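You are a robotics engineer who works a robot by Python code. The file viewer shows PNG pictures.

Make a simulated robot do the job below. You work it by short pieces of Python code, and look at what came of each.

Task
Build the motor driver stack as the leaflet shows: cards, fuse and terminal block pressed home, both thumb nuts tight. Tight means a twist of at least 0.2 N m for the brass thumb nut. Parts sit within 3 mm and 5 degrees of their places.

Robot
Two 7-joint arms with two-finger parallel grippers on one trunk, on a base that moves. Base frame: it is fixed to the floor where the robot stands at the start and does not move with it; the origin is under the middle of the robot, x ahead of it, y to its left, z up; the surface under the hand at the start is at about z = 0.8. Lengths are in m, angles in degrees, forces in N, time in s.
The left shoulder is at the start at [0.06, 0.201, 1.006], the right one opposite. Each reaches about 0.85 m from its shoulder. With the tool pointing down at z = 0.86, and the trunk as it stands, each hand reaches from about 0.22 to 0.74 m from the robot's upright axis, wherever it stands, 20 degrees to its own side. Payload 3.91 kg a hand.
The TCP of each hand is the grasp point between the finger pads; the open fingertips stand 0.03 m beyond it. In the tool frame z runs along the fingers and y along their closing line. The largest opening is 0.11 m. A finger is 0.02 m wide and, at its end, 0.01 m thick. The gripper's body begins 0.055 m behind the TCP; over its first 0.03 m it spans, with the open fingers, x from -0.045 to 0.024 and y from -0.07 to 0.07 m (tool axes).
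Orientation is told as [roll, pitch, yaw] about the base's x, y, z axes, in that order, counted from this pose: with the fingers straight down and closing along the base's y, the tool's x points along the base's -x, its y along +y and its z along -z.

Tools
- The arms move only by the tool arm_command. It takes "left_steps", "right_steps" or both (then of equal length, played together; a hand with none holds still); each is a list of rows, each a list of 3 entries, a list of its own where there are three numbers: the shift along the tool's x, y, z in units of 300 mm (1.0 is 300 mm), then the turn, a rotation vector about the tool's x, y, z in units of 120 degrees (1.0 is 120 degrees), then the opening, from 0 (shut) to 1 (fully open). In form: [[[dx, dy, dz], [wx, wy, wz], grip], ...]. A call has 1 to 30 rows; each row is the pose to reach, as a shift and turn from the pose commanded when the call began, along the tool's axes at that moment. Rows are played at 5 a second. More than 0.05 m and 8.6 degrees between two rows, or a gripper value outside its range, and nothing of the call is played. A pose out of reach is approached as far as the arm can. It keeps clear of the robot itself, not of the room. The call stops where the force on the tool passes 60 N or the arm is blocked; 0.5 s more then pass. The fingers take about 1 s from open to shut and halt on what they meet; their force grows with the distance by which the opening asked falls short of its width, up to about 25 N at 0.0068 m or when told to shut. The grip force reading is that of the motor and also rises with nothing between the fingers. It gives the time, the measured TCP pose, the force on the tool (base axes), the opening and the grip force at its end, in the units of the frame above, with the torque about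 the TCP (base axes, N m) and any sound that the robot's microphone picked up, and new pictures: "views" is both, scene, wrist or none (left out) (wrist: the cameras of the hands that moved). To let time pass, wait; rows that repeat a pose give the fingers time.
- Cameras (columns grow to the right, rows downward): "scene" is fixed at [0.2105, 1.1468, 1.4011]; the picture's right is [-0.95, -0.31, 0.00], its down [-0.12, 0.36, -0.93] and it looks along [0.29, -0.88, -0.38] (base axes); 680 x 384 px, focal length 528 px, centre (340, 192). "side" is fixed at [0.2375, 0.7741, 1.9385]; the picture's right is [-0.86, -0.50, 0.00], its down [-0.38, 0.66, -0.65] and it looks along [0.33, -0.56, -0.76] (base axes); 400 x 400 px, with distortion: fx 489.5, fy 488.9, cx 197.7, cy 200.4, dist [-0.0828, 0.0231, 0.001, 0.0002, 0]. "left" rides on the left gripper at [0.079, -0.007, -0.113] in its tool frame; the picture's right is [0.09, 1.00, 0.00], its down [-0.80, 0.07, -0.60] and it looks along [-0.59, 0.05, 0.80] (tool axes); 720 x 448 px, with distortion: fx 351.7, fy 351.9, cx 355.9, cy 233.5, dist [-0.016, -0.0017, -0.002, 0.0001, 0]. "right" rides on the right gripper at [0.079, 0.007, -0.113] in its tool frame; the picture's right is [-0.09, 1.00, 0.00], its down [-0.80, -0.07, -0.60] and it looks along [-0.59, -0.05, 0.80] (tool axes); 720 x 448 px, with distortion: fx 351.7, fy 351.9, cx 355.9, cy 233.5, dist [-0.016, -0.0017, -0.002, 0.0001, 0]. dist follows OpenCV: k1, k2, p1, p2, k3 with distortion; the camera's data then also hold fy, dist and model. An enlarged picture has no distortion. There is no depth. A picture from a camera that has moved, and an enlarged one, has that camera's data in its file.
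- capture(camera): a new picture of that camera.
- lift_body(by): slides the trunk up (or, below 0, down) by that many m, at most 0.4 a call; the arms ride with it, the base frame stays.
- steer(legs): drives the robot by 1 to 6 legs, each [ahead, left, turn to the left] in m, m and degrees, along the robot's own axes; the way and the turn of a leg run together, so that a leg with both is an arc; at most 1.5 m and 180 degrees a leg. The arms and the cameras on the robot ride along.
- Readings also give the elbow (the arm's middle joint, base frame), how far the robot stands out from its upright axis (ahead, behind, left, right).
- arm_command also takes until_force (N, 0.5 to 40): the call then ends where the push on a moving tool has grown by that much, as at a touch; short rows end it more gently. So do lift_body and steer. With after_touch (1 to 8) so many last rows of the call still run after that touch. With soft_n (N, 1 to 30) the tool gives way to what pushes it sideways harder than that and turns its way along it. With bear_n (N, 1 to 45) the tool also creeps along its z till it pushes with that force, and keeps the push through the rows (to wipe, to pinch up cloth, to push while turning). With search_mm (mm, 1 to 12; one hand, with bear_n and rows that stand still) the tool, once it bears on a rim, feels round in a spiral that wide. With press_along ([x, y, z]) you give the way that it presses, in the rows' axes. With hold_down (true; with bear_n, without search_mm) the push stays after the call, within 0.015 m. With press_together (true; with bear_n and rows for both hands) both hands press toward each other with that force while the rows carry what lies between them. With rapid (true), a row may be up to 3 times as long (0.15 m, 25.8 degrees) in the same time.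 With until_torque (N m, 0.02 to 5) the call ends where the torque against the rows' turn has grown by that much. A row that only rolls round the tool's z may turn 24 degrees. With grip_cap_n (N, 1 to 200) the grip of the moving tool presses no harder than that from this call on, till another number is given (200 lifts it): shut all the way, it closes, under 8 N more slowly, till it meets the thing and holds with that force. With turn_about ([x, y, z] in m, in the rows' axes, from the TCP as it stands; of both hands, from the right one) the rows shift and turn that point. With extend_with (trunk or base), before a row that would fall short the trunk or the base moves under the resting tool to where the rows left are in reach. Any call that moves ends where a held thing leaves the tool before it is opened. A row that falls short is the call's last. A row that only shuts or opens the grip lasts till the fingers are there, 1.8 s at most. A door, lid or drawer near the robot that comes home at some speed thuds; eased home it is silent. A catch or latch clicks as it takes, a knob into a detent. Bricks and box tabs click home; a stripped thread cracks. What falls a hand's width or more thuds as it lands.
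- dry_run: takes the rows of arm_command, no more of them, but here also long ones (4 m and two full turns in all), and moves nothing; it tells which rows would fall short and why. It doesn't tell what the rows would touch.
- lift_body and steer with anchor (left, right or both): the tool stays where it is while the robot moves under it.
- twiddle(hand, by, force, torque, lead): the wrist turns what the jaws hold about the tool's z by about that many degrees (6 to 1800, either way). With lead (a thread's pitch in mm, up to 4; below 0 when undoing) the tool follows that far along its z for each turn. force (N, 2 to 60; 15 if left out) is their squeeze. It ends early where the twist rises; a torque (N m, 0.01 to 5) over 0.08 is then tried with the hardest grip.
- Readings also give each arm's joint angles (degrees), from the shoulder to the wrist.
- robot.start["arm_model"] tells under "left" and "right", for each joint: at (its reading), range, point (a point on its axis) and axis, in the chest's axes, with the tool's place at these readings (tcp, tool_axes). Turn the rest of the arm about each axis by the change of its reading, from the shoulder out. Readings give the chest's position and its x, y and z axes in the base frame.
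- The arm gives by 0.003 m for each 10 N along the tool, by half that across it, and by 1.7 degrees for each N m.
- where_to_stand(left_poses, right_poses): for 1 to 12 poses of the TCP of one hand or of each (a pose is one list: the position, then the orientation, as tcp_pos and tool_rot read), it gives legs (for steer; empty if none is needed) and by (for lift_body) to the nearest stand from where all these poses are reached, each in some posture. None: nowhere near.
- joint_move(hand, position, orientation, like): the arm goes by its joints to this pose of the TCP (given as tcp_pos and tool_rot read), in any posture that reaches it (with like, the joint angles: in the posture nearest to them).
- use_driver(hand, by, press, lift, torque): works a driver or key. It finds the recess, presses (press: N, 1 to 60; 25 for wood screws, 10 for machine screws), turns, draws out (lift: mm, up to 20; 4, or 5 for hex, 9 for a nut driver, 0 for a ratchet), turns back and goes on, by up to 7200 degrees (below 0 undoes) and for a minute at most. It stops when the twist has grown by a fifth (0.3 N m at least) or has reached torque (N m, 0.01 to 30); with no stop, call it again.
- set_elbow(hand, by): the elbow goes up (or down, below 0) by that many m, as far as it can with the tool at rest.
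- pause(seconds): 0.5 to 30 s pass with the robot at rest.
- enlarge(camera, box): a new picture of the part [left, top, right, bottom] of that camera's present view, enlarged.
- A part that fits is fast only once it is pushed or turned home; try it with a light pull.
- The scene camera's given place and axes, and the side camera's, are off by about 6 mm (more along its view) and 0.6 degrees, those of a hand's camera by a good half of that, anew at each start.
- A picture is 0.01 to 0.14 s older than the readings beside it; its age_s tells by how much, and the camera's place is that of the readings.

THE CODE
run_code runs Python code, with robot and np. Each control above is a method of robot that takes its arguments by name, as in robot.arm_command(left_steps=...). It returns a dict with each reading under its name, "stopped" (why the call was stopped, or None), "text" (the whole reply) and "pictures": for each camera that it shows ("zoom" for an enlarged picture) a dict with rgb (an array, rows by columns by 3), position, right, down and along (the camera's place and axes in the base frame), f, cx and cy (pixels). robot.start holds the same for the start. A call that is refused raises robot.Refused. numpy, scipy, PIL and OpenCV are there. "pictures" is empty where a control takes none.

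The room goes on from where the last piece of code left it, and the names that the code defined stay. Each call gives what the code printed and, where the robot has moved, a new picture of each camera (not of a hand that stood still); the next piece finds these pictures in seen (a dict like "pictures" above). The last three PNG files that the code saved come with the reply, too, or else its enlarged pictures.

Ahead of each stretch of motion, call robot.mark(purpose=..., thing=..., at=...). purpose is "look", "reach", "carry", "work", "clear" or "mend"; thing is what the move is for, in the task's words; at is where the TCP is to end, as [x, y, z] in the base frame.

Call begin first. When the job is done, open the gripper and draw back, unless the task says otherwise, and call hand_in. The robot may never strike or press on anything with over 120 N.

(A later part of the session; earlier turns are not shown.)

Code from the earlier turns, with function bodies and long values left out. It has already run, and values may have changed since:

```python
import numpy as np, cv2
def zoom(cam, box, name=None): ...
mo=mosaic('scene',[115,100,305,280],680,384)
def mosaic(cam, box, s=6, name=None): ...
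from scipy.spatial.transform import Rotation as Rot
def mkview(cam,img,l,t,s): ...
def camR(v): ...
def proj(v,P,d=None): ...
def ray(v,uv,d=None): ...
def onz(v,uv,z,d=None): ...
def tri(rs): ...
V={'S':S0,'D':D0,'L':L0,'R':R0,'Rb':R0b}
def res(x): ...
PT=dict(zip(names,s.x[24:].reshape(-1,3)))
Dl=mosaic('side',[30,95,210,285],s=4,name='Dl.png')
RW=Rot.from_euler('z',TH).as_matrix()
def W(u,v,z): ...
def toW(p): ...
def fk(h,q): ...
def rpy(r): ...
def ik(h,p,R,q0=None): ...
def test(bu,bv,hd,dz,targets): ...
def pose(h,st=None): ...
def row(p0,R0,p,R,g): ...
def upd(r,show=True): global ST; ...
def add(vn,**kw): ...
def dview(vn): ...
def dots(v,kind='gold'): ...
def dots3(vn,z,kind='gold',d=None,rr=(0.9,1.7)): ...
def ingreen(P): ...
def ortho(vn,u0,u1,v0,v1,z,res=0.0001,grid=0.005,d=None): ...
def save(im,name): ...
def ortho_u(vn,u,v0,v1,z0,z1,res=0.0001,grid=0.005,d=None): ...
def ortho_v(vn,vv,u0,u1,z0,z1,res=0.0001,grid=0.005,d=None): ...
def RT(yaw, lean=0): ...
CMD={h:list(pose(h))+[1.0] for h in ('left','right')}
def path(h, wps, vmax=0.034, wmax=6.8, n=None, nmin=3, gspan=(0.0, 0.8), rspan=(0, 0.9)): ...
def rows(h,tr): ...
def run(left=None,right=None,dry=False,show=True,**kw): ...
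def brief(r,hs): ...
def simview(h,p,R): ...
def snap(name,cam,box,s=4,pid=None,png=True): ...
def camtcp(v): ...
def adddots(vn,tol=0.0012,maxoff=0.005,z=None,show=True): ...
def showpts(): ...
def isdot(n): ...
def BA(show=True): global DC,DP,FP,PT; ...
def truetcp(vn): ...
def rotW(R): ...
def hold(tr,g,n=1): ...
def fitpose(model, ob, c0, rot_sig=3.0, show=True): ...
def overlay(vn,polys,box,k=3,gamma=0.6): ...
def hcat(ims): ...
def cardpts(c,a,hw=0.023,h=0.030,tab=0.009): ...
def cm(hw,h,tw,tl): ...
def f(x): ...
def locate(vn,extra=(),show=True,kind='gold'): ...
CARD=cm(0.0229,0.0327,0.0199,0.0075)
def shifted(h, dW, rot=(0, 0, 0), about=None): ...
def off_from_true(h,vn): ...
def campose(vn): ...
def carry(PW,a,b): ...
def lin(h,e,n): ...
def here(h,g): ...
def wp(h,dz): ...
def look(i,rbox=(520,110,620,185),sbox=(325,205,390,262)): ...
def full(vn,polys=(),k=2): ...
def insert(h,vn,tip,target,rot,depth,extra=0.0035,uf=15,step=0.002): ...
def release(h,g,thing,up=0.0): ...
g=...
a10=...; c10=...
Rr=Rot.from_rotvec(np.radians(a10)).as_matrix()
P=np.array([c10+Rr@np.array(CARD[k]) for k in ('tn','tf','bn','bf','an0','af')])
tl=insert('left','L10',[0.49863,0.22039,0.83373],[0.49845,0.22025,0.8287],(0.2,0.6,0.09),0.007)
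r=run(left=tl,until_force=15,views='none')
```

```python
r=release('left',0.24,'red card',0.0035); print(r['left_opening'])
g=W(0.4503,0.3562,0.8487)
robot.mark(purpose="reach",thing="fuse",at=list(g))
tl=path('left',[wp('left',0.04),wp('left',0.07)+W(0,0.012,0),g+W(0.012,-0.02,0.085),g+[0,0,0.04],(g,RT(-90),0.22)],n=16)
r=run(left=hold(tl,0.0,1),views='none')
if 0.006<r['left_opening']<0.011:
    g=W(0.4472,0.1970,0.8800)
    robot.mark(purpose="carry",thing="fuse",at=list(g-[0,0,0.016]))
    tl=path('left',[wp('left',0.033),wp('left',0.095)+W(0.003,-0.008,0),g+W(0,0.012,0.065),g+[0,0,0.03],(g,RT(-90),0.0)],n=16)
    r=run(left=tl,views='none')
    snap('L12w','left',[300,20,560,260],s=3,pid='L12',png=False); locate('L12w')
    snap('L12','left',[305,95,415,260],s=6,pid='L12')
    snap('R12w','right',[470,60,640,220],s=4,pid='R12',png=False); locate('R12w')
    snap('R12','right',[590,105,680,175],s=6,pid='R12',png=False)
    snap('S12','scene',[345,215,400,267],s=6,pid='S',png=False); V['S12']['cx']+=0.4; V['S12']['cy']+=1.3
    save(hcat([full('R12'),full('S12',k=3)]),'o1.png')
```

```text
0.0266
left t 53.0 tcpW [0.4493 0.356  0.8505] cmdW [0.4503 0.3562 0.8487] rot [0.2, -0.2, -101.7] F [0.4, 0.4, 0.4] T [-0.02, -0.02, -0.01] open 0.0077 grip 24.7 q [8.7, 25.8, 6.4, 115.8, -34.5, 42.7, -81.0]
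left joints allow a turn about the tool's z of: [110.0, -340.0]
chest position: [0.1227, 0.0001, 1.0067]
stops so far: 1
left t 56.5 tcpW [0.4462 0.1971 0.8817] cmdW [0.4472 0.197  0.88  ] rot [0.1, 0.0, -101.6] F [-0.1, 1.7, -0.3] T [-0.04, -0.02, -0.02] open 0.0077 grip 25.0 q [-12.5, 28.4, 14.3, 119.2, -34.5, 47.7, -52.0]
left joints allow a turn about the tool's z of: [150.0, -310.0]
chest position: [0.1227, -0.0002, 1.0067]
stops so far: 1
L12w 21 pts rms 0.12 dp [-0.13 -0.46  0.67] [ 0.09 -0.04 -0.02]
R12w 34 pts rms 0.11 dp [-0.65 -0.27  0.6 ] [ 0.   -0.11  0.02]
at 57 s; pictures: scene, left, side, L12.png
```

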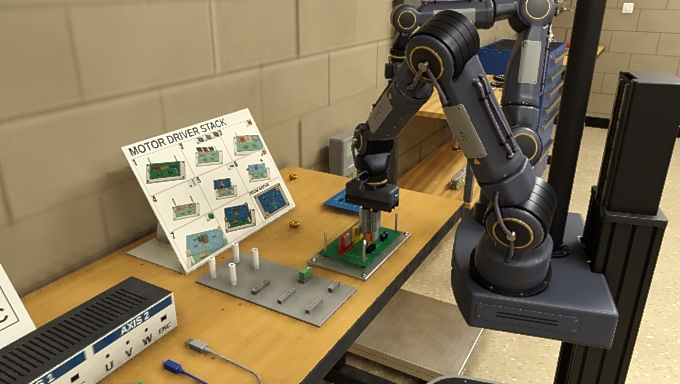

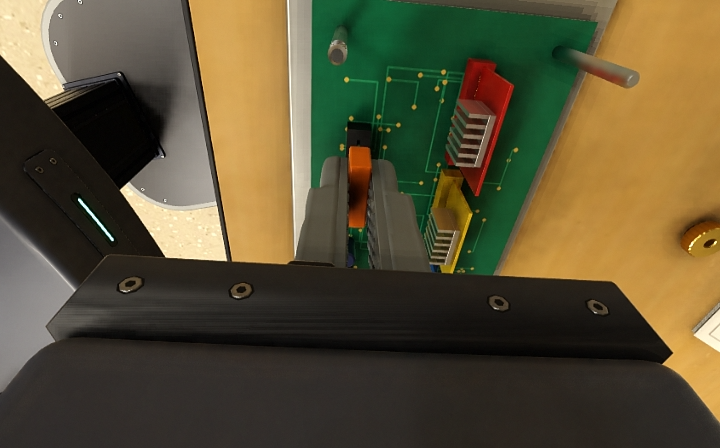

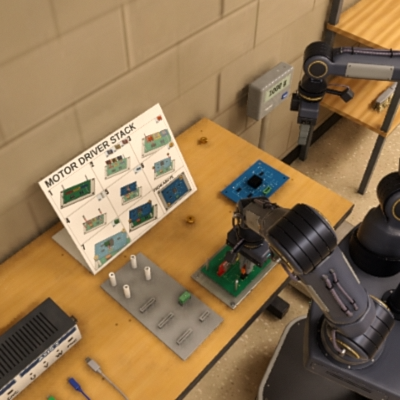

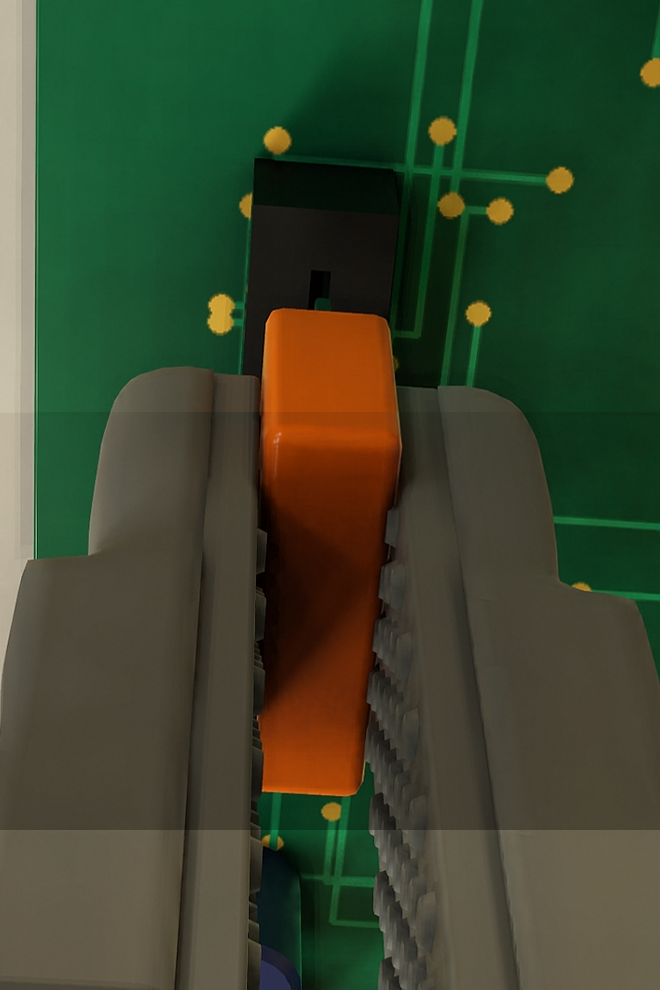

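View /workdir/runs/start0/o1.png

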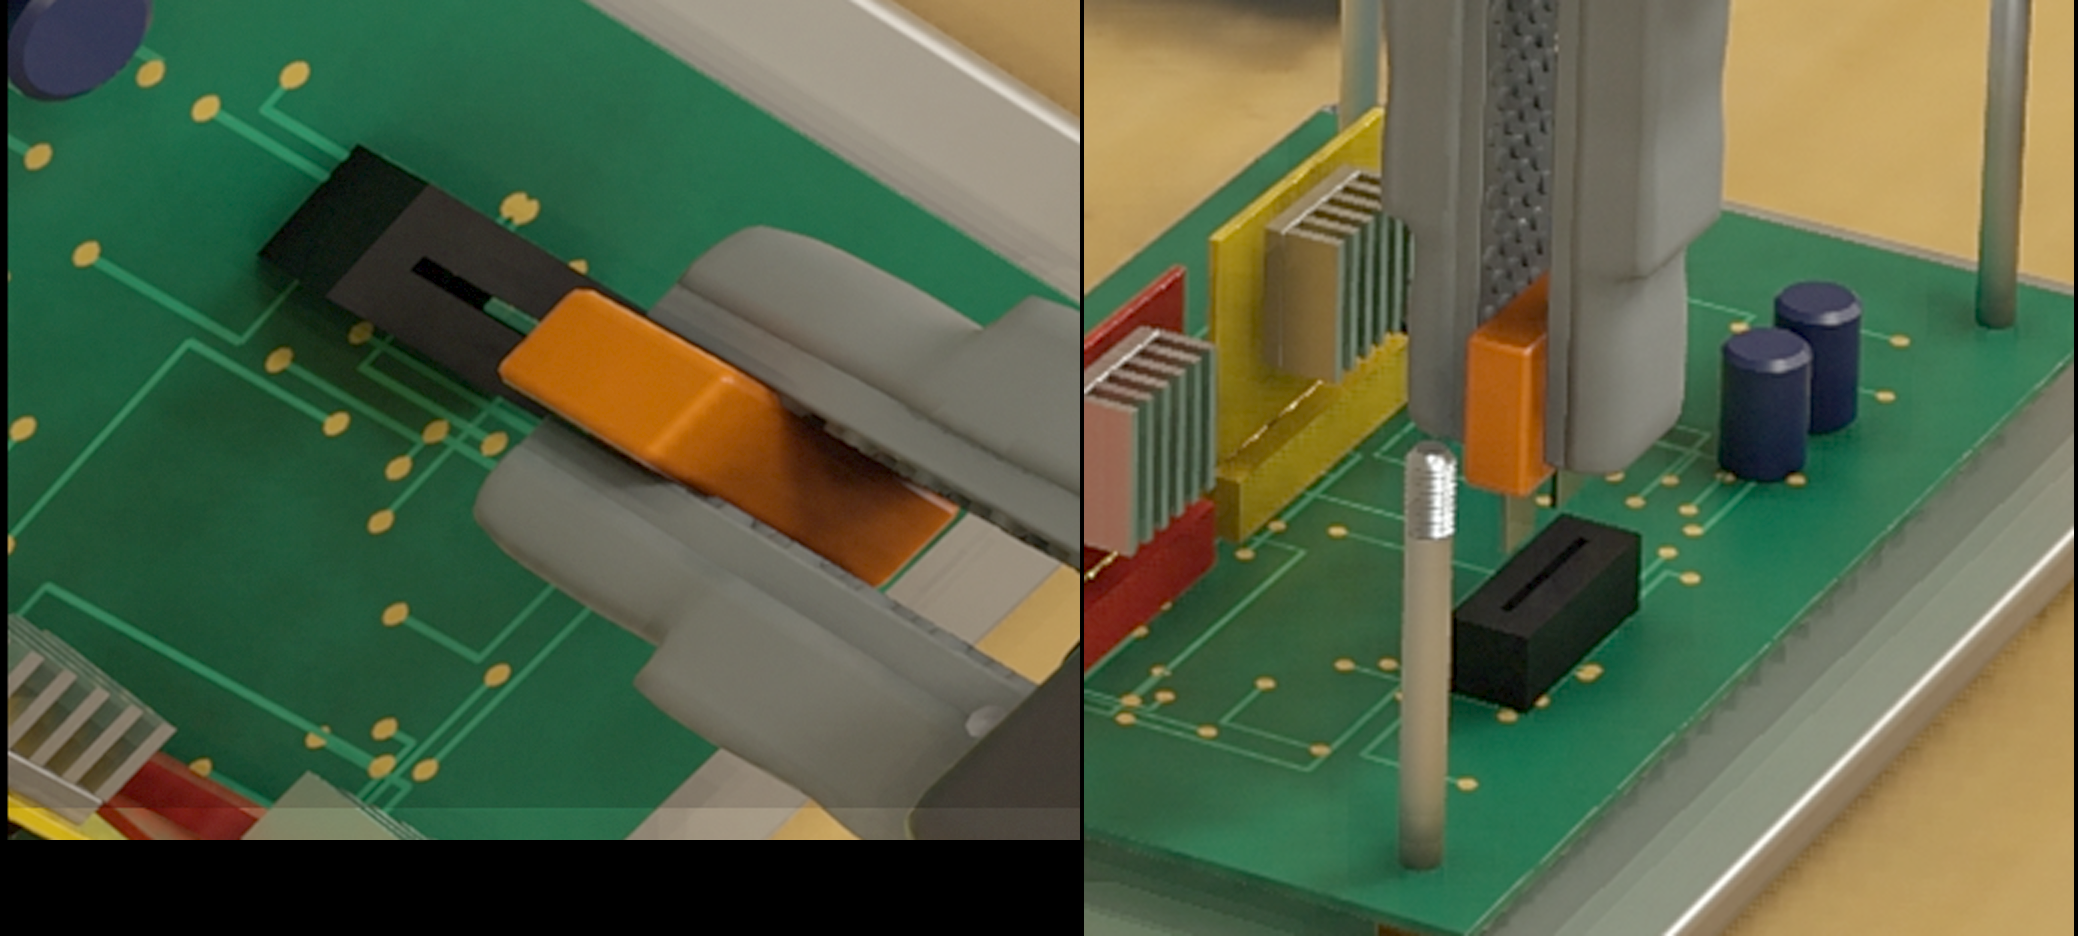

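```python
def T2(*a): return toW(tri([ray(V[k],uv,dview(k)) for k,uv in a]))
def Z(k,uv,z): return toW(onz(V[k],uv,z,dview(k)))
print('slot near',Z('L12',(321,270.5),0.8306),T2(('L12',(321,270.5)),('S12',(139.7,202.4))),'far',Z('R12',(209.3,131.8),0.8306))
bn=T2(('L12',(322.5,298)),('S12',(139.3,185.3))); print('blade near',bn,'far',Z('R12',(244.3,152.3),bn[2]))
for z in (0.837,0.838,0.839,0.840): print(z,Z('L12',(322.5,298),z),Z('R12',(244.3,152.3),z))
print('body bottom near',T2(('L12',(330,311)),('S12',((1497-1084)/3,490/3))),'top near',T2(('L12',(335,440)),('S12',((1499-1084)/3,342/3))),T2(('L12',(335,440)),('R12',(918/2,549/2))), 'top far',T2(('L12',(308,793)),('R12',(690/2,416/2))))
print(toW(truetcp('L12')[0]),rotW(truetcp('L12')[1]))
```

```text
slot near [0.4463 0.2065 0.8306] [0.4465 0.2068 0.8309] far [0.4462 0.1846 0.8306]
blade near [0.4464 0.2076 0.8385] far [0.4463 0.1867 0.8385]
0.837 [0.4463 0.2068 0.837 ] [0.4463 0.1881 0.837 ]
0.838 [0.4463 0.2072 0.838 ] [0.4463 0.1872 0.838 ]
0.839 [0.4462 0.2076 0.839 ] [0.4463 0.1863 0.839 ]
0.84 [0.4462 0.208  0.84  ] [0.4463 0.1855 0.84  ]
body bottom near [0.4462 0.2108 0.8492] top near [0.4463 0.2106 0.8698] [0.4462 0.2107 0.8699] top far [0.4464 0.1827 0.8699]
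[0.4463 0.1962 0.8822] [  0.1141   0.0229 -90.0024]
at 57 s; pictures: none, as the robot has not moved
```

```python
robot.mark(purpose="work",thing="fuse",at=list(W(0.447,0.1955,0.862)))
tl=insert('left','L12',[0.4463,0.1969,0.8388],[0.4463,0.19545,0.8306],(0,0,0),0.0095)
r=run(left=tl,until_force=15,views='none')
snap('L13w','left',[300,20,560,260],s=3,pid='L13',png=False); locate('L13w')
print(carry([[0.4463,0.1969,0.8388],[0.4463,0.1969,0.8492]],'L12','L13w')*1000)
snap('S13','scene',[345,215,400,267],s=6,pid='S',png=False)
save(full('S13',k=3),'o13.png')
```

```text
left t 59.0 tcpW [0.4464 0.1954 0.8651] cmdW [0.4472 0.1956 0.8588] rot [0.2, 0.1, -101.6] F [-1.3, 3.4, 10.4] T [0.03, 0.07, 0.01] open 0.0077 grip 24.5 q [-13.1, 31.1, 12.9, 119.9, -36.9, 44.6, -49.9]
left joints allow a turn about the tool's z of: [140.0, -310.0]
chest position: [0.1212, -0.0011, 1.0055]
heard: snap
stops so far: 1
L13w 20 pts rms 0.13 dp [-1.23  0.19  1.88] [ 0.04 -0.1   0.07]
[[446.3899 195.2188 820.3167]
 [446.3797 195.2071 830.7167]]
at 59 s; pictures: scene, left, side, o13.png
```

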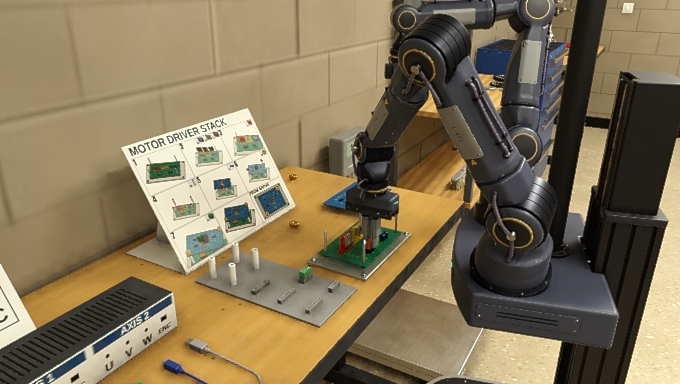

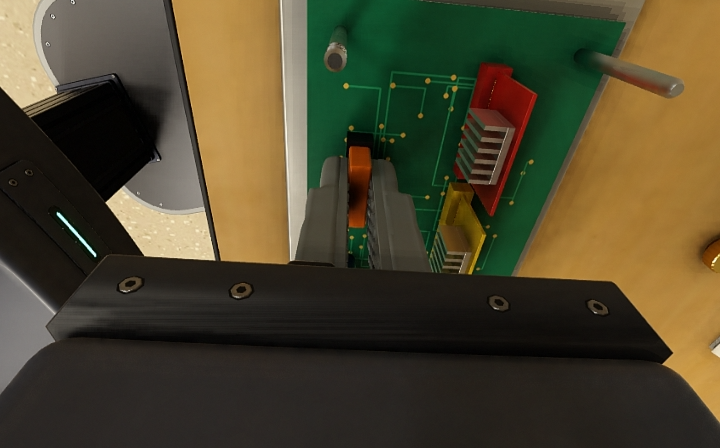

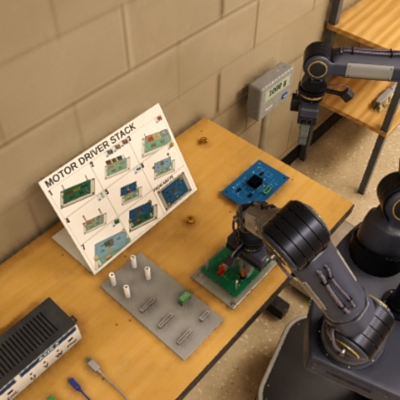

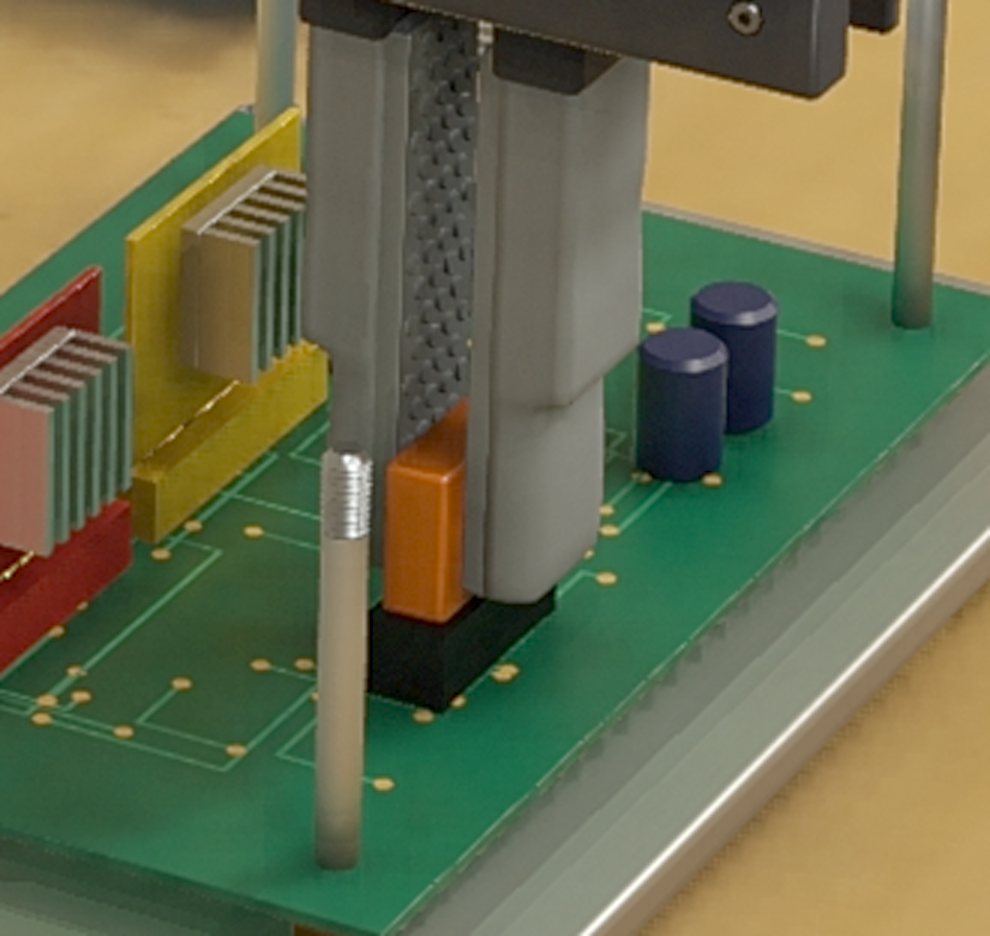

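```python
V['Sl']=mkview('scene',mo,115,100,6); V['Sl']['pid']='S'; V['Dl']=Dl; Dl['pid']='D'
print('leaflet top',T2(('Sl',(797,50)),('Dl',(514,31))),T2(('Sl',(38,287)),('Dl',(28,350))))
print('tC',T2(('L10b',(93,417)),('R2',(1025,551))),T2(('L10b',(93,417)),('R1',(964,165)),('L1',(792,218))),toW(PT['tC']))
print('tA',T2(('L10b',(1535,503)),('R2',(699,828))),T2(('L10b',(1535,503)),('L',(666,676))),toW(PT['tA']))
for k in ('tB','tD','gA','gB','gC','gD'): print(k,toW(PT[k]))
save(np.vstack([hcat([ortho(k,u-0.007,u+0.007,v-0.007,v+0.007,z,res=0.00004,grid=0.002) for k,u,v,z in [('L10b',0.435,0.2506,0.8751),('L10b',0.533,0.2505,0.8725),('L2',0.640,0.445,0.8524),('L2',0.6945,0.445,0.8524)]]),
 hcat([ortho(k,u-0.007,u+0.007,v-0.007,v+0.007,z,res=0.00004,grid=0.002) for k,u,v,z in [('R1b',0.533,0.080,0.8751),('L4w',0.435,0.080,0.8725),('R2',0.533,0.080,0.8751),('R2',0.435,0.080,0.8725)]])]),'o14.png')
```

```text
leaflet top [0.9056 0.0427 1.0658] [0.9059 0.4618 1.0652]
tC [0.4348 0.2502 0.8751] [0.4351 0.2504 0.8748] [0.435  0.2507 0.8749]
tA [0.5333 0.2502 0.8726] [0.5339 0.2501 0.8713] [0.5331 0.2505 0.8722]
tB [0.5329 0.0801 0.8743]
tD [0.4348 0.0806 0.8722]
gA [0.5459 0.2635 0.8195]
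gB [0.5462 0.0677 0.8187]
gC [0.4226 0.2634 0.8194]
gD [0.4224 0.0675 0.8185]
at 59 s; pictures: o14.png
```

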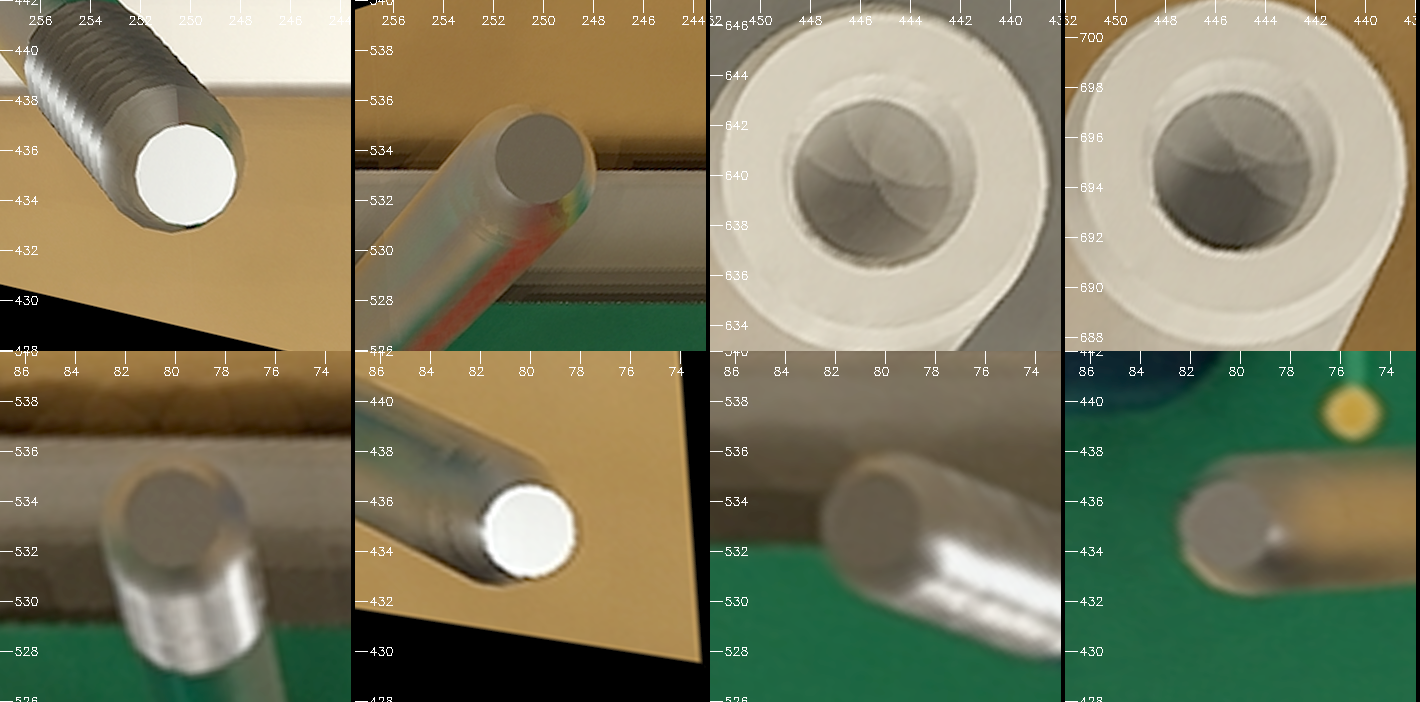

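```python
POST={'A':np.array([0.5334,0.2502,0.8726]),'B':np.array([0.5332,0.0803,0.8751]),'C':np.array([0.4350,0.2502,0.8751]),'D':np.array([0.4348,0.0803,0.8726])}
r=release('left',0.24,'fuse',0.0035); print(r['left_opening'])
g=W(0.6394,0.3710,0.8590)
robot.mark(purpose="reach",thing="spacer",at=list(g))
tl=path('left',[wp('left',0.04),wp('left',0.072)+W(0.008,0.008,0),g+W(-0.015,-0.012,0.078),g+[0,0,0.04],(g,RT(-90),0.26)],n=18)
r=run(left=hold(tl,0.0,1),views='none')
snap('L14','left',[305,95,415,260],s=6,pid='L14')
```

```text
0.0258
left t 64.5 tcpW [0.638  0.3712 0.8612] cmdW [0.6394 0.371  0.859 ] rot [0.3, 0.1, -101.7] F [0.3, -0.1, 1.7] T [-0.03, 0.03, 0.03] open 0.0129 grip 25.0 q [4.3, 50.2, 10.9, 70.8, -32.2, 64.0, -86.3]
left joints allow a turn about the tool's z of: [100.0, -300.0]
chest position: [0.1218, 0.0002, 1.0042]
stops so far: 1
at 65 s; pictures: scene, left, side, L14.png
```

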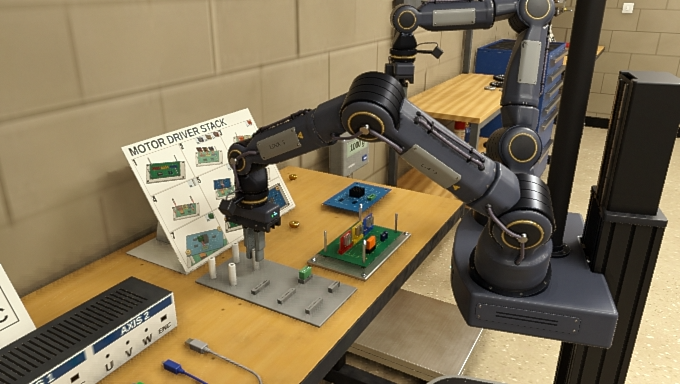

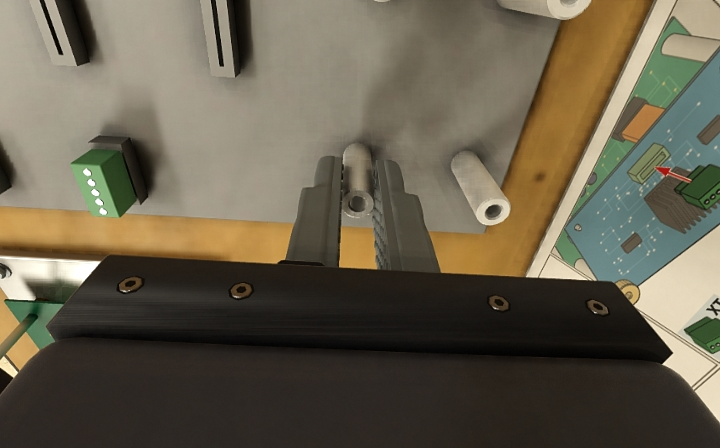

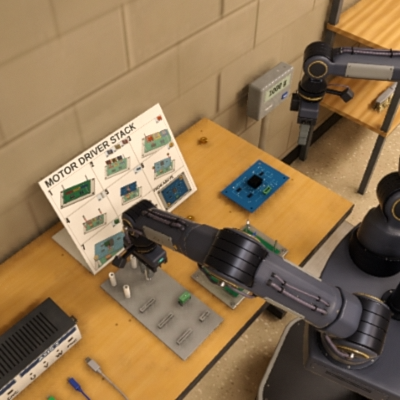

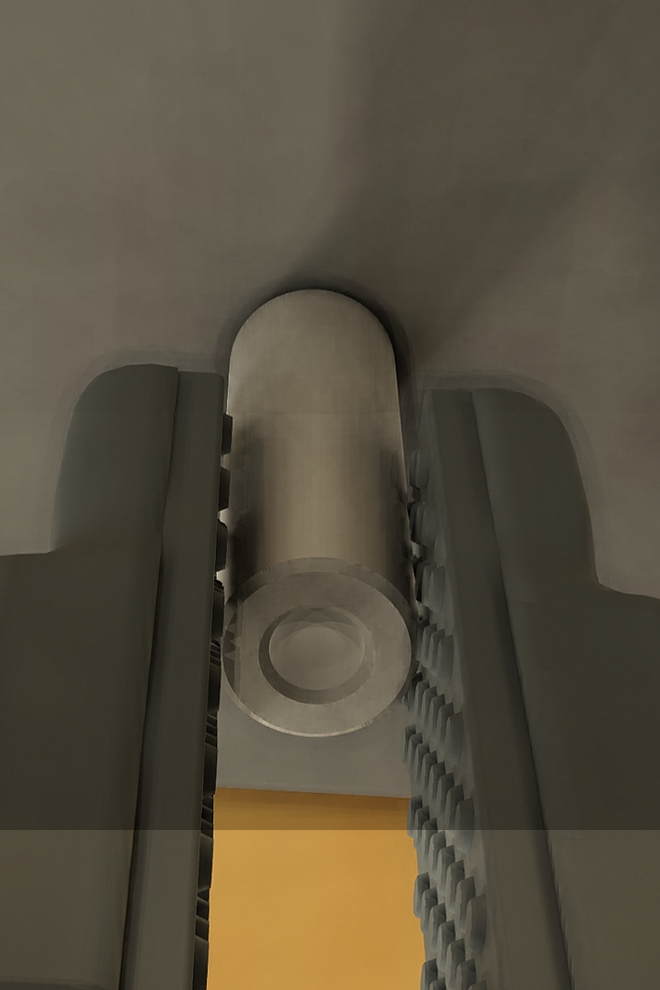

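```python
def intool(vn,PW):
    p,R=truetcp(vn); return (np.asarray(PW)@RW.T-p)@R
top=Z('L14',(317,655),0.8524); bot=Z('L14',(315,289),0.8058)
print(top,bot,toW(truetcp('L14')[0]),intool('L14',top),intool('L14',bot))
g=W(0.5332+0.0008,0.0803+0.0021,0.8751+0.004+0.0555-0.0014)
robot.mark(purpose="carry",thing="spacer",at=list(g-[0,0,0.059]))
tl=path('left',[wp('left',0.045),wp('left',0.11)+W(-0.003,-0.012,0),g+W(0.006,0.02,0.04),g+[0,0,0.018],(g,RT(-90),0.0)],n=19)
r=run(left=tl,views='none')
def looksp(i,lbox,rbox,sbox):
    snap(f'L{i}w','left',list(lbox),s=3,pid=f'L{i}',png=False); locate(f'L{i}w')
    snap(f'L{i}','left',[305,95,415,260],s=6,pid=f'L{i}',png=False)
    snap(f'S{i}','scene',list(sbox),s=6,pid='S',png=False); V[f'S{i}']['cx']+=0.4; V[f'S{i}']['cy']+=1.3
    ims=[overlay(f'L{i}',[],(150,150,500,800),k=1),full(f'S{i}',k=3)]
    if rbox:
        snap(f'R{i}w','right',[470,60,640,220],s=4,pid=f'R{i}',png=False); locate(f'R{i}w')
        snap(f'R{i}','right',list(rbox),s=6,pid=f'R{i}',png=False); ims.append(full(f'R{i}',k=2))
    save(hcat(ims),f'o{i}.png'); print('true tcp',toW(truetcp(f'L{i}')[0]),rotW(truetcp(f'L{i}')[1]),[m.shape for m in ims])
looksp(15,(120,0,360,200),(480,145,545,210),(345,180,380,216))
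```

```text
[0.6402 0.3691 0.8524] [0.6403 0.3763 0.8058] [0.6401 0.3692 0.8621] [-0.0002 -0.      0.0097] [ 0.0069 -0.0002  0.0563]
left t 68.6 tcpW [0.5329 0.0821 0.9341] cmdW [0.534  0.0824 0.9332] rot [-0.1, -0.1, -101.8] F [0.7, -0.3, -0.2] T [0.01, 0.02, -0.02] open 0.0128 grip 25.2 q [-27.0, 42.2, 16.3, 91.8, -29.0, 64.2, -47.4]
left joints allow a turn about the tool's z of: [140.0, -280.0]
chest position: [0.1226, -0.0009, 1.0069]
stops so far: 1
L15w 15 pts rms 0.1 dp [-0.17  0.07  1.64] [-0.03  0.04  0.  ]
R15w 33 pts rms 0.09 dp [-0.64 -0.23  0.64] [ 0.   -0.12  0.01]
true tcp [0.5331 0.0805 0.935 ] [ -0.1065  -0.0428 -90.1813] [(650, 350, 3), (648, 630, 3), (780, 780, 3)]
at 69 s; pictures: scene, left, side, o15.png
```

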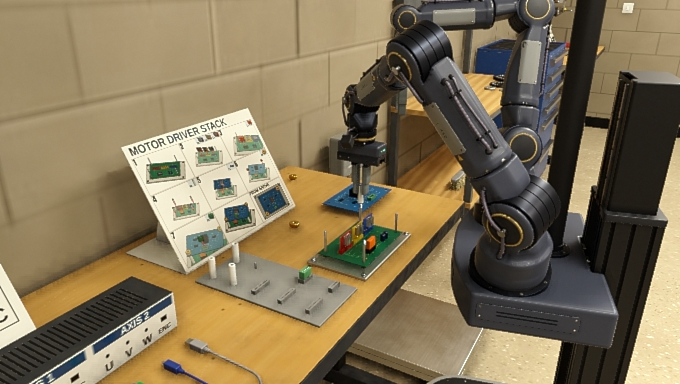

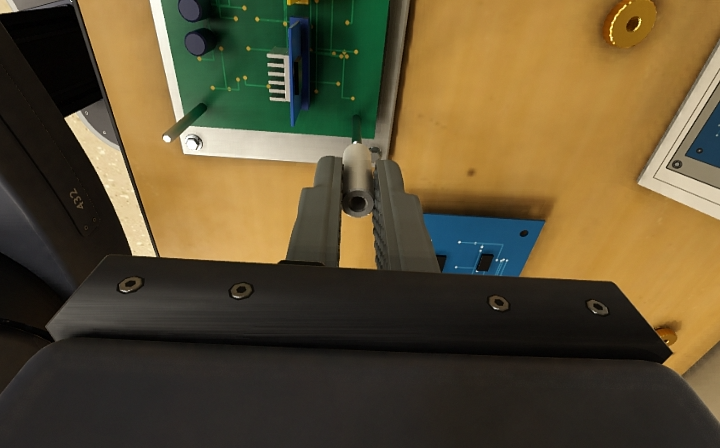

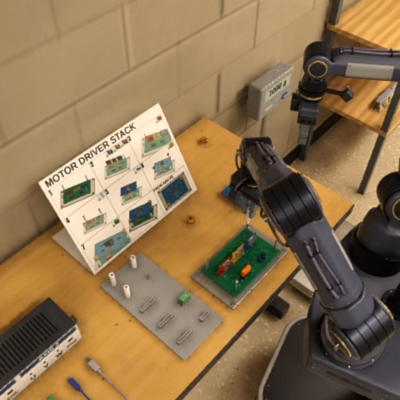

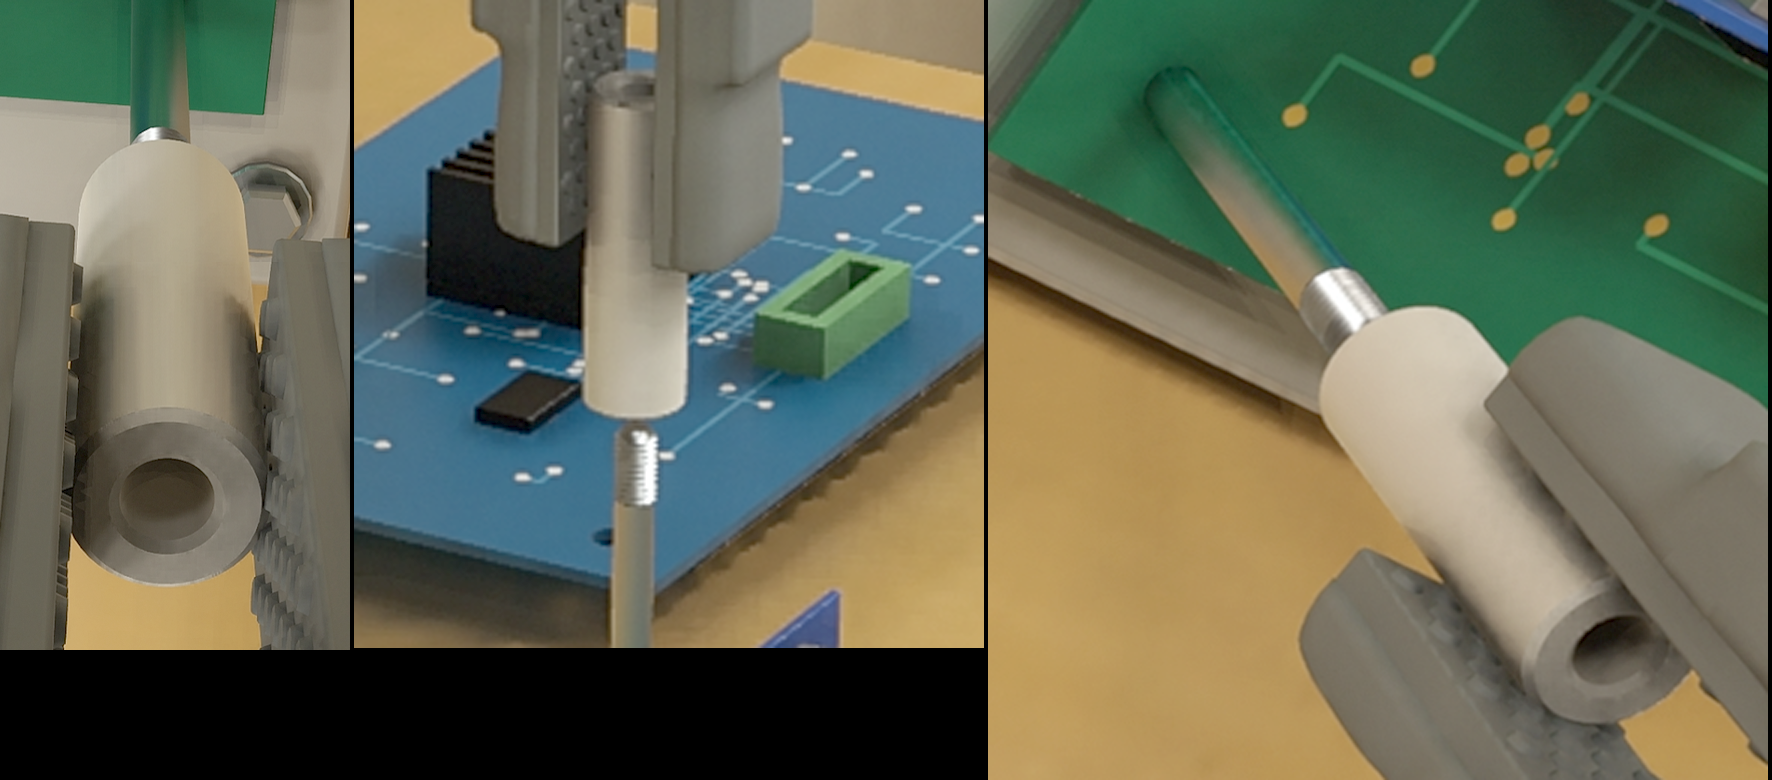

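```python
tp=T2(('L15',(317,655)),('R15',(315,326))); print('top',tp)
def slide(h,d,dist,n=8):
    zs=[0.002,0.005,0.009]+list(np.linspace(0.009,dist-0.003,n)[1:])+[dist]
    return [shifted(h,[d[0],d[1],-z]) for z in zs]
d=POST['B'][:2]-tp[:2]; print(d)
if np.abs(d).max()<0.001:
    r=run(left=slide('left',d,tp[2]-0.0466-0.8198+0.0008),until_force=6,views='none')
    snap('L16w','left',[120,0,360,200],s=3,pid='L16',png=False); locate('L16w')
    print(carry([tp],'L15','L16w'))
    snap('S16','scene',[335,195,385,240],s=6,pid='S',png=False); save(full('S16',k=3),'o16.png')
```

```text
top [0.5329 0.0813 0.9269]
[ 0.0003 -0.001 ]
at 69 s; pictures: none, as the robot has not moved
```

```python
def circ(c,r,n=24): return np.array([[c[0]+r*np.cos(a),c[1]+r*np.sin(a),c[2]] for a in np.linspace(0,2*np.pi,n,endpoint=False)])
tp=carry([top],'L14','L15')[0]; bt=carry([top-[0,0,0.0466]],'L14','L15')[0]; print(tp,bt)
PP=[circ(tp,0.0039),circ(tp-[0,0,0.0008],0.007),circ(bt+[0,0,0.0008],0.007),circ(POST['B']-[0,0,0.009],0.003,12)]
save(hcat([overlay('L15',PP,(150,150,500,800),k=1),full('S15',PP,k=3),full('R15',PP,k=2)]),'o15b.png')
```

```text
[0.5331 0.0803 0.9253] [0.5327 0.08   0.8787]
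at 69 s; pictures: o15b.png
```

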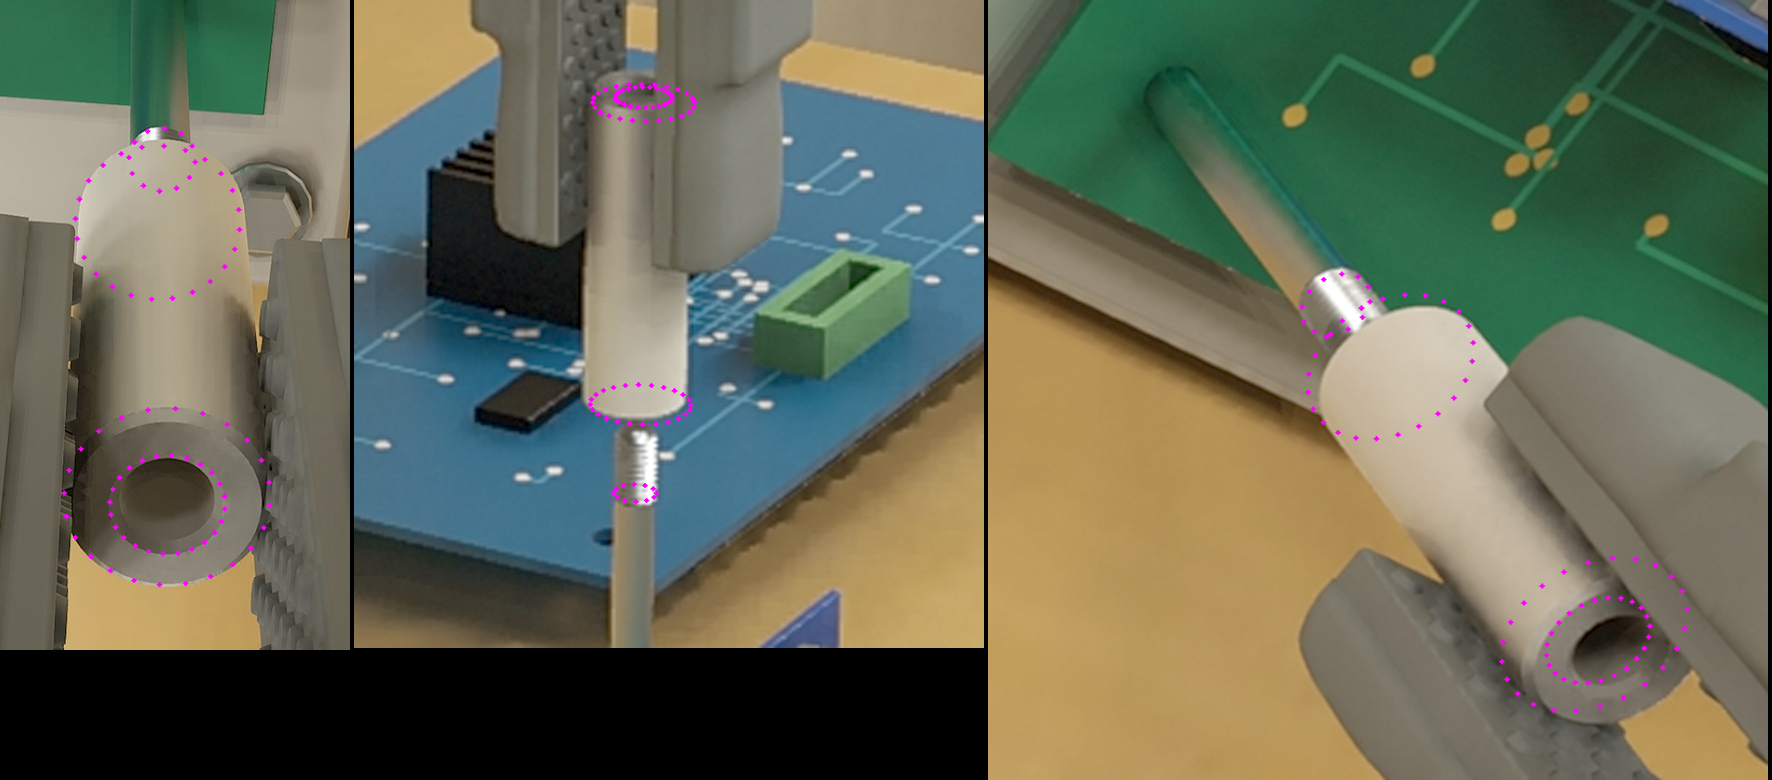

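```python
tp=np.array([0.5329,0.0813,0.9269])
r=run(left=slide('left',(0.0002,-0.0008),0.9269-0.0466-0.8198+0.0008),until_force=6,views='none')
snap('L16w','left',[120,0,360,200],s=3,pid='L16',png=False); locate('L16w')
print(carry([tp],'L15','L16w'))
snap('S16','scene',[335,195,385,240],s=6,pid='S',png=False); save(full('S16',k=3),'o16.png')
```

```text
left t 71.7 tcpW [0.5335 0.0814 0.8753] cmdW [0.5342 0.0816 0.8719] rot [-0.1, -0.1, -101.8] F [-3.4, -2.1, 3.0] T [0.0, 0.03, 0.02] open 0.0128 grip 25.0 q [-26.3, 47.8, 13.9, 95.1, -32.2, 55.5, -45.2]
left joints allow a turn about the tool's z of: [150.0, -280.0]
chest position: [0.1224, -0.0011, 1.0069]
stops so far: 1
L16w 15 pts rms 0.18 dp [-0.21  0.72  1.89] [-0.04  0.01  0.03]
[[0.5334 0.0804 0.8667]]
at 72 s; pictures: scene, left, side, o16.png
```

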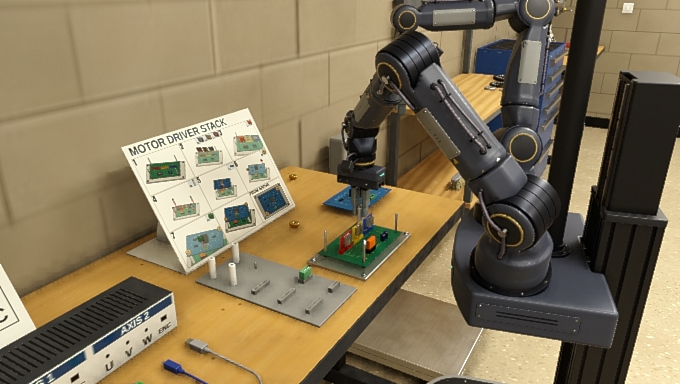

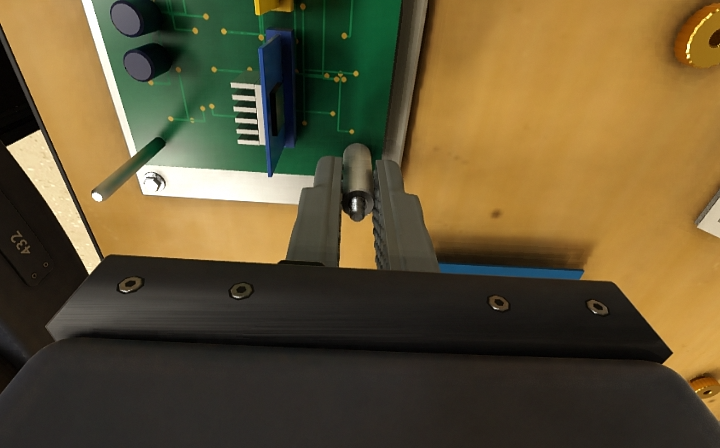

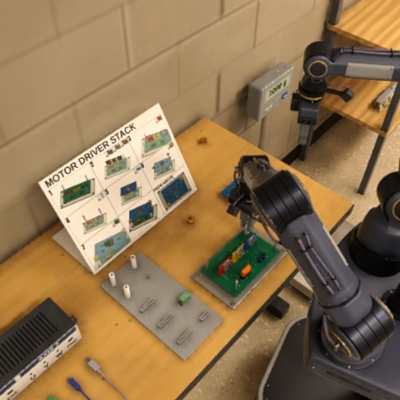

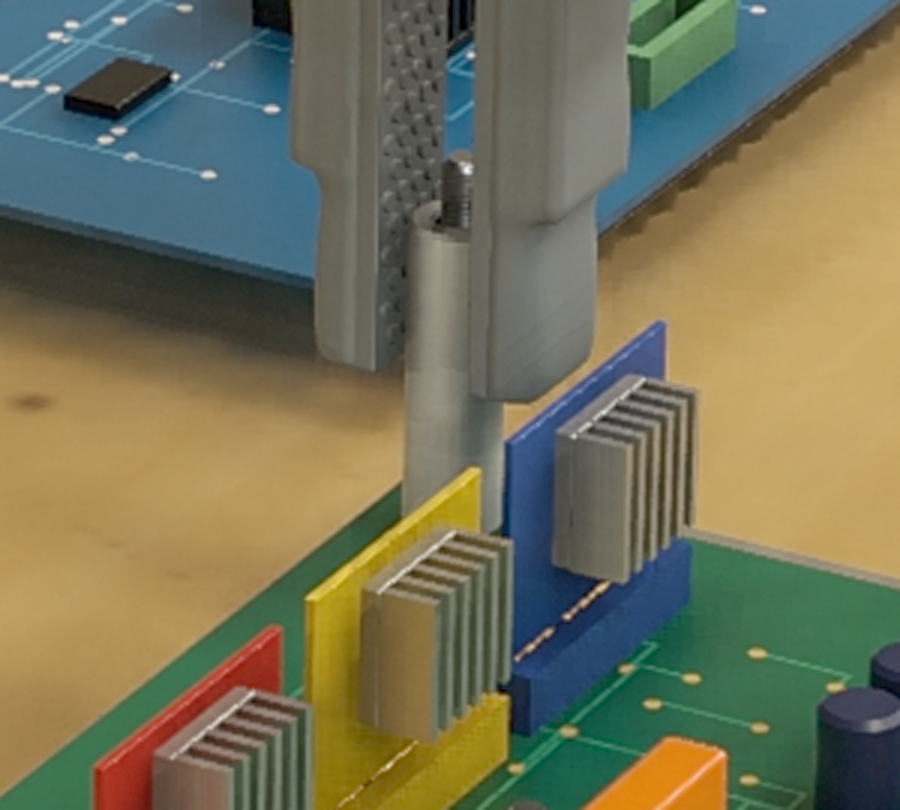

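```python
def fetch_spacer(sp,post,off,i,lbox,rbox,sbox,n1=20,n2=20):
    r=release('left',0.24,'spacer'); print(r['left_opening'])
    g=W(sp[0],sp[1],0.8590)
    robot.mark(purpose="reach",thing="spacer",at=list(g))
    p0=CMD['left'][0]; dv=(g-p0)*[1,1,0]; dv/=np.linalg.norm(dv)
    tl=path('left',[wp('left',0.04),wp('left',0.068)+dv*0.015,g-dv*0.02+[0,0,0.078],g+[0,0,0.04],(g,RT(-90),0.26)],n=n1)
    r=run(left=hold(tl,0.0,1),views='none')
    if not 0.0115<r['left_opening']<0.0145: return
    q=POST[post]; g=W(q[0]+off[0],q[1]+off[1],q[2]+0.0575)
    robot.mark(purpose="carry",thing="spacer",at=list(W(q[0],q[1],0.873)))
    p0=CMD['left'][0]; dv=(g-p0)*[1,1,0]; dv/=np.linalg.norm(dv)
    tl=path('left',[wp('left',0.05),wp('left',0.11)+dv*0.012,g-dv*0.02+[0,0,0.04],g+[0,0,0.018],(g,RT(-90),0.0)],n=n2)
    r=run(left=tl,views='none')
    looksp(i,lbox,rbox,sbox)
fetch_spacer((0.6944,0.3717),'D',(0.0011,0.0018),17,(300,0,540,200),(560,65,630,130),(380,190,415,228),n1=20,n2=22)
```

```text
0.0261
left t 77.5 tcpW [0.6926 0.3704 0.8603] cmdW [0.6944 0.3717 0.859 ] rot [0.1, 0.2, -101.6] F [1.2, 0.7, 0.2] T [0.0, -0.04, -0.01] open 0.013 grip 24.6 q [1.8, 60.0, 11.1, 52.2, -31.5, 72.4, -89.7]
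left joints allow a turn about the tool's z of: [90.0, -290.0]
chest position: [0.1244, 0.0008, 1.0059]
stops so far: 1
left t 82.2 tcpW [0.4335 0.0813 0.9309] cmdW [0.4359 0.0821 0.9301] rot [0.0, -0.1, -101.5] F [0.3, -0.4, -0.4] T [-0.01, -0.02, 0.01] open 0.0129 grip 25.0 q [-29.8, 31.4, 18.5, 111.8, -27.8, 56.7, -38.3]
left joints allow a turn about the tool's z of: [170.0, -260.0]
chest position: [0.1227, -0.0009, 1.0055]
stops so far: 1
L17w 18 pts rms 0.1 dp [ 0.05 -0.75  1.26] [ 0.01 -0.08  0.03]
R17w 16 pts rms 0.1 dp [-0.54 -0.04  0.51] [ 0.   -0.12 -0.02]
true tcp [0.4341 0.0808 0.9308] [  0.0249  -0.114  -90.0156] [(650, 350, 3), (684, 630, 3), (780, 840, 3)]
at 82 s; pictures: scene, left, side, o17.png
```

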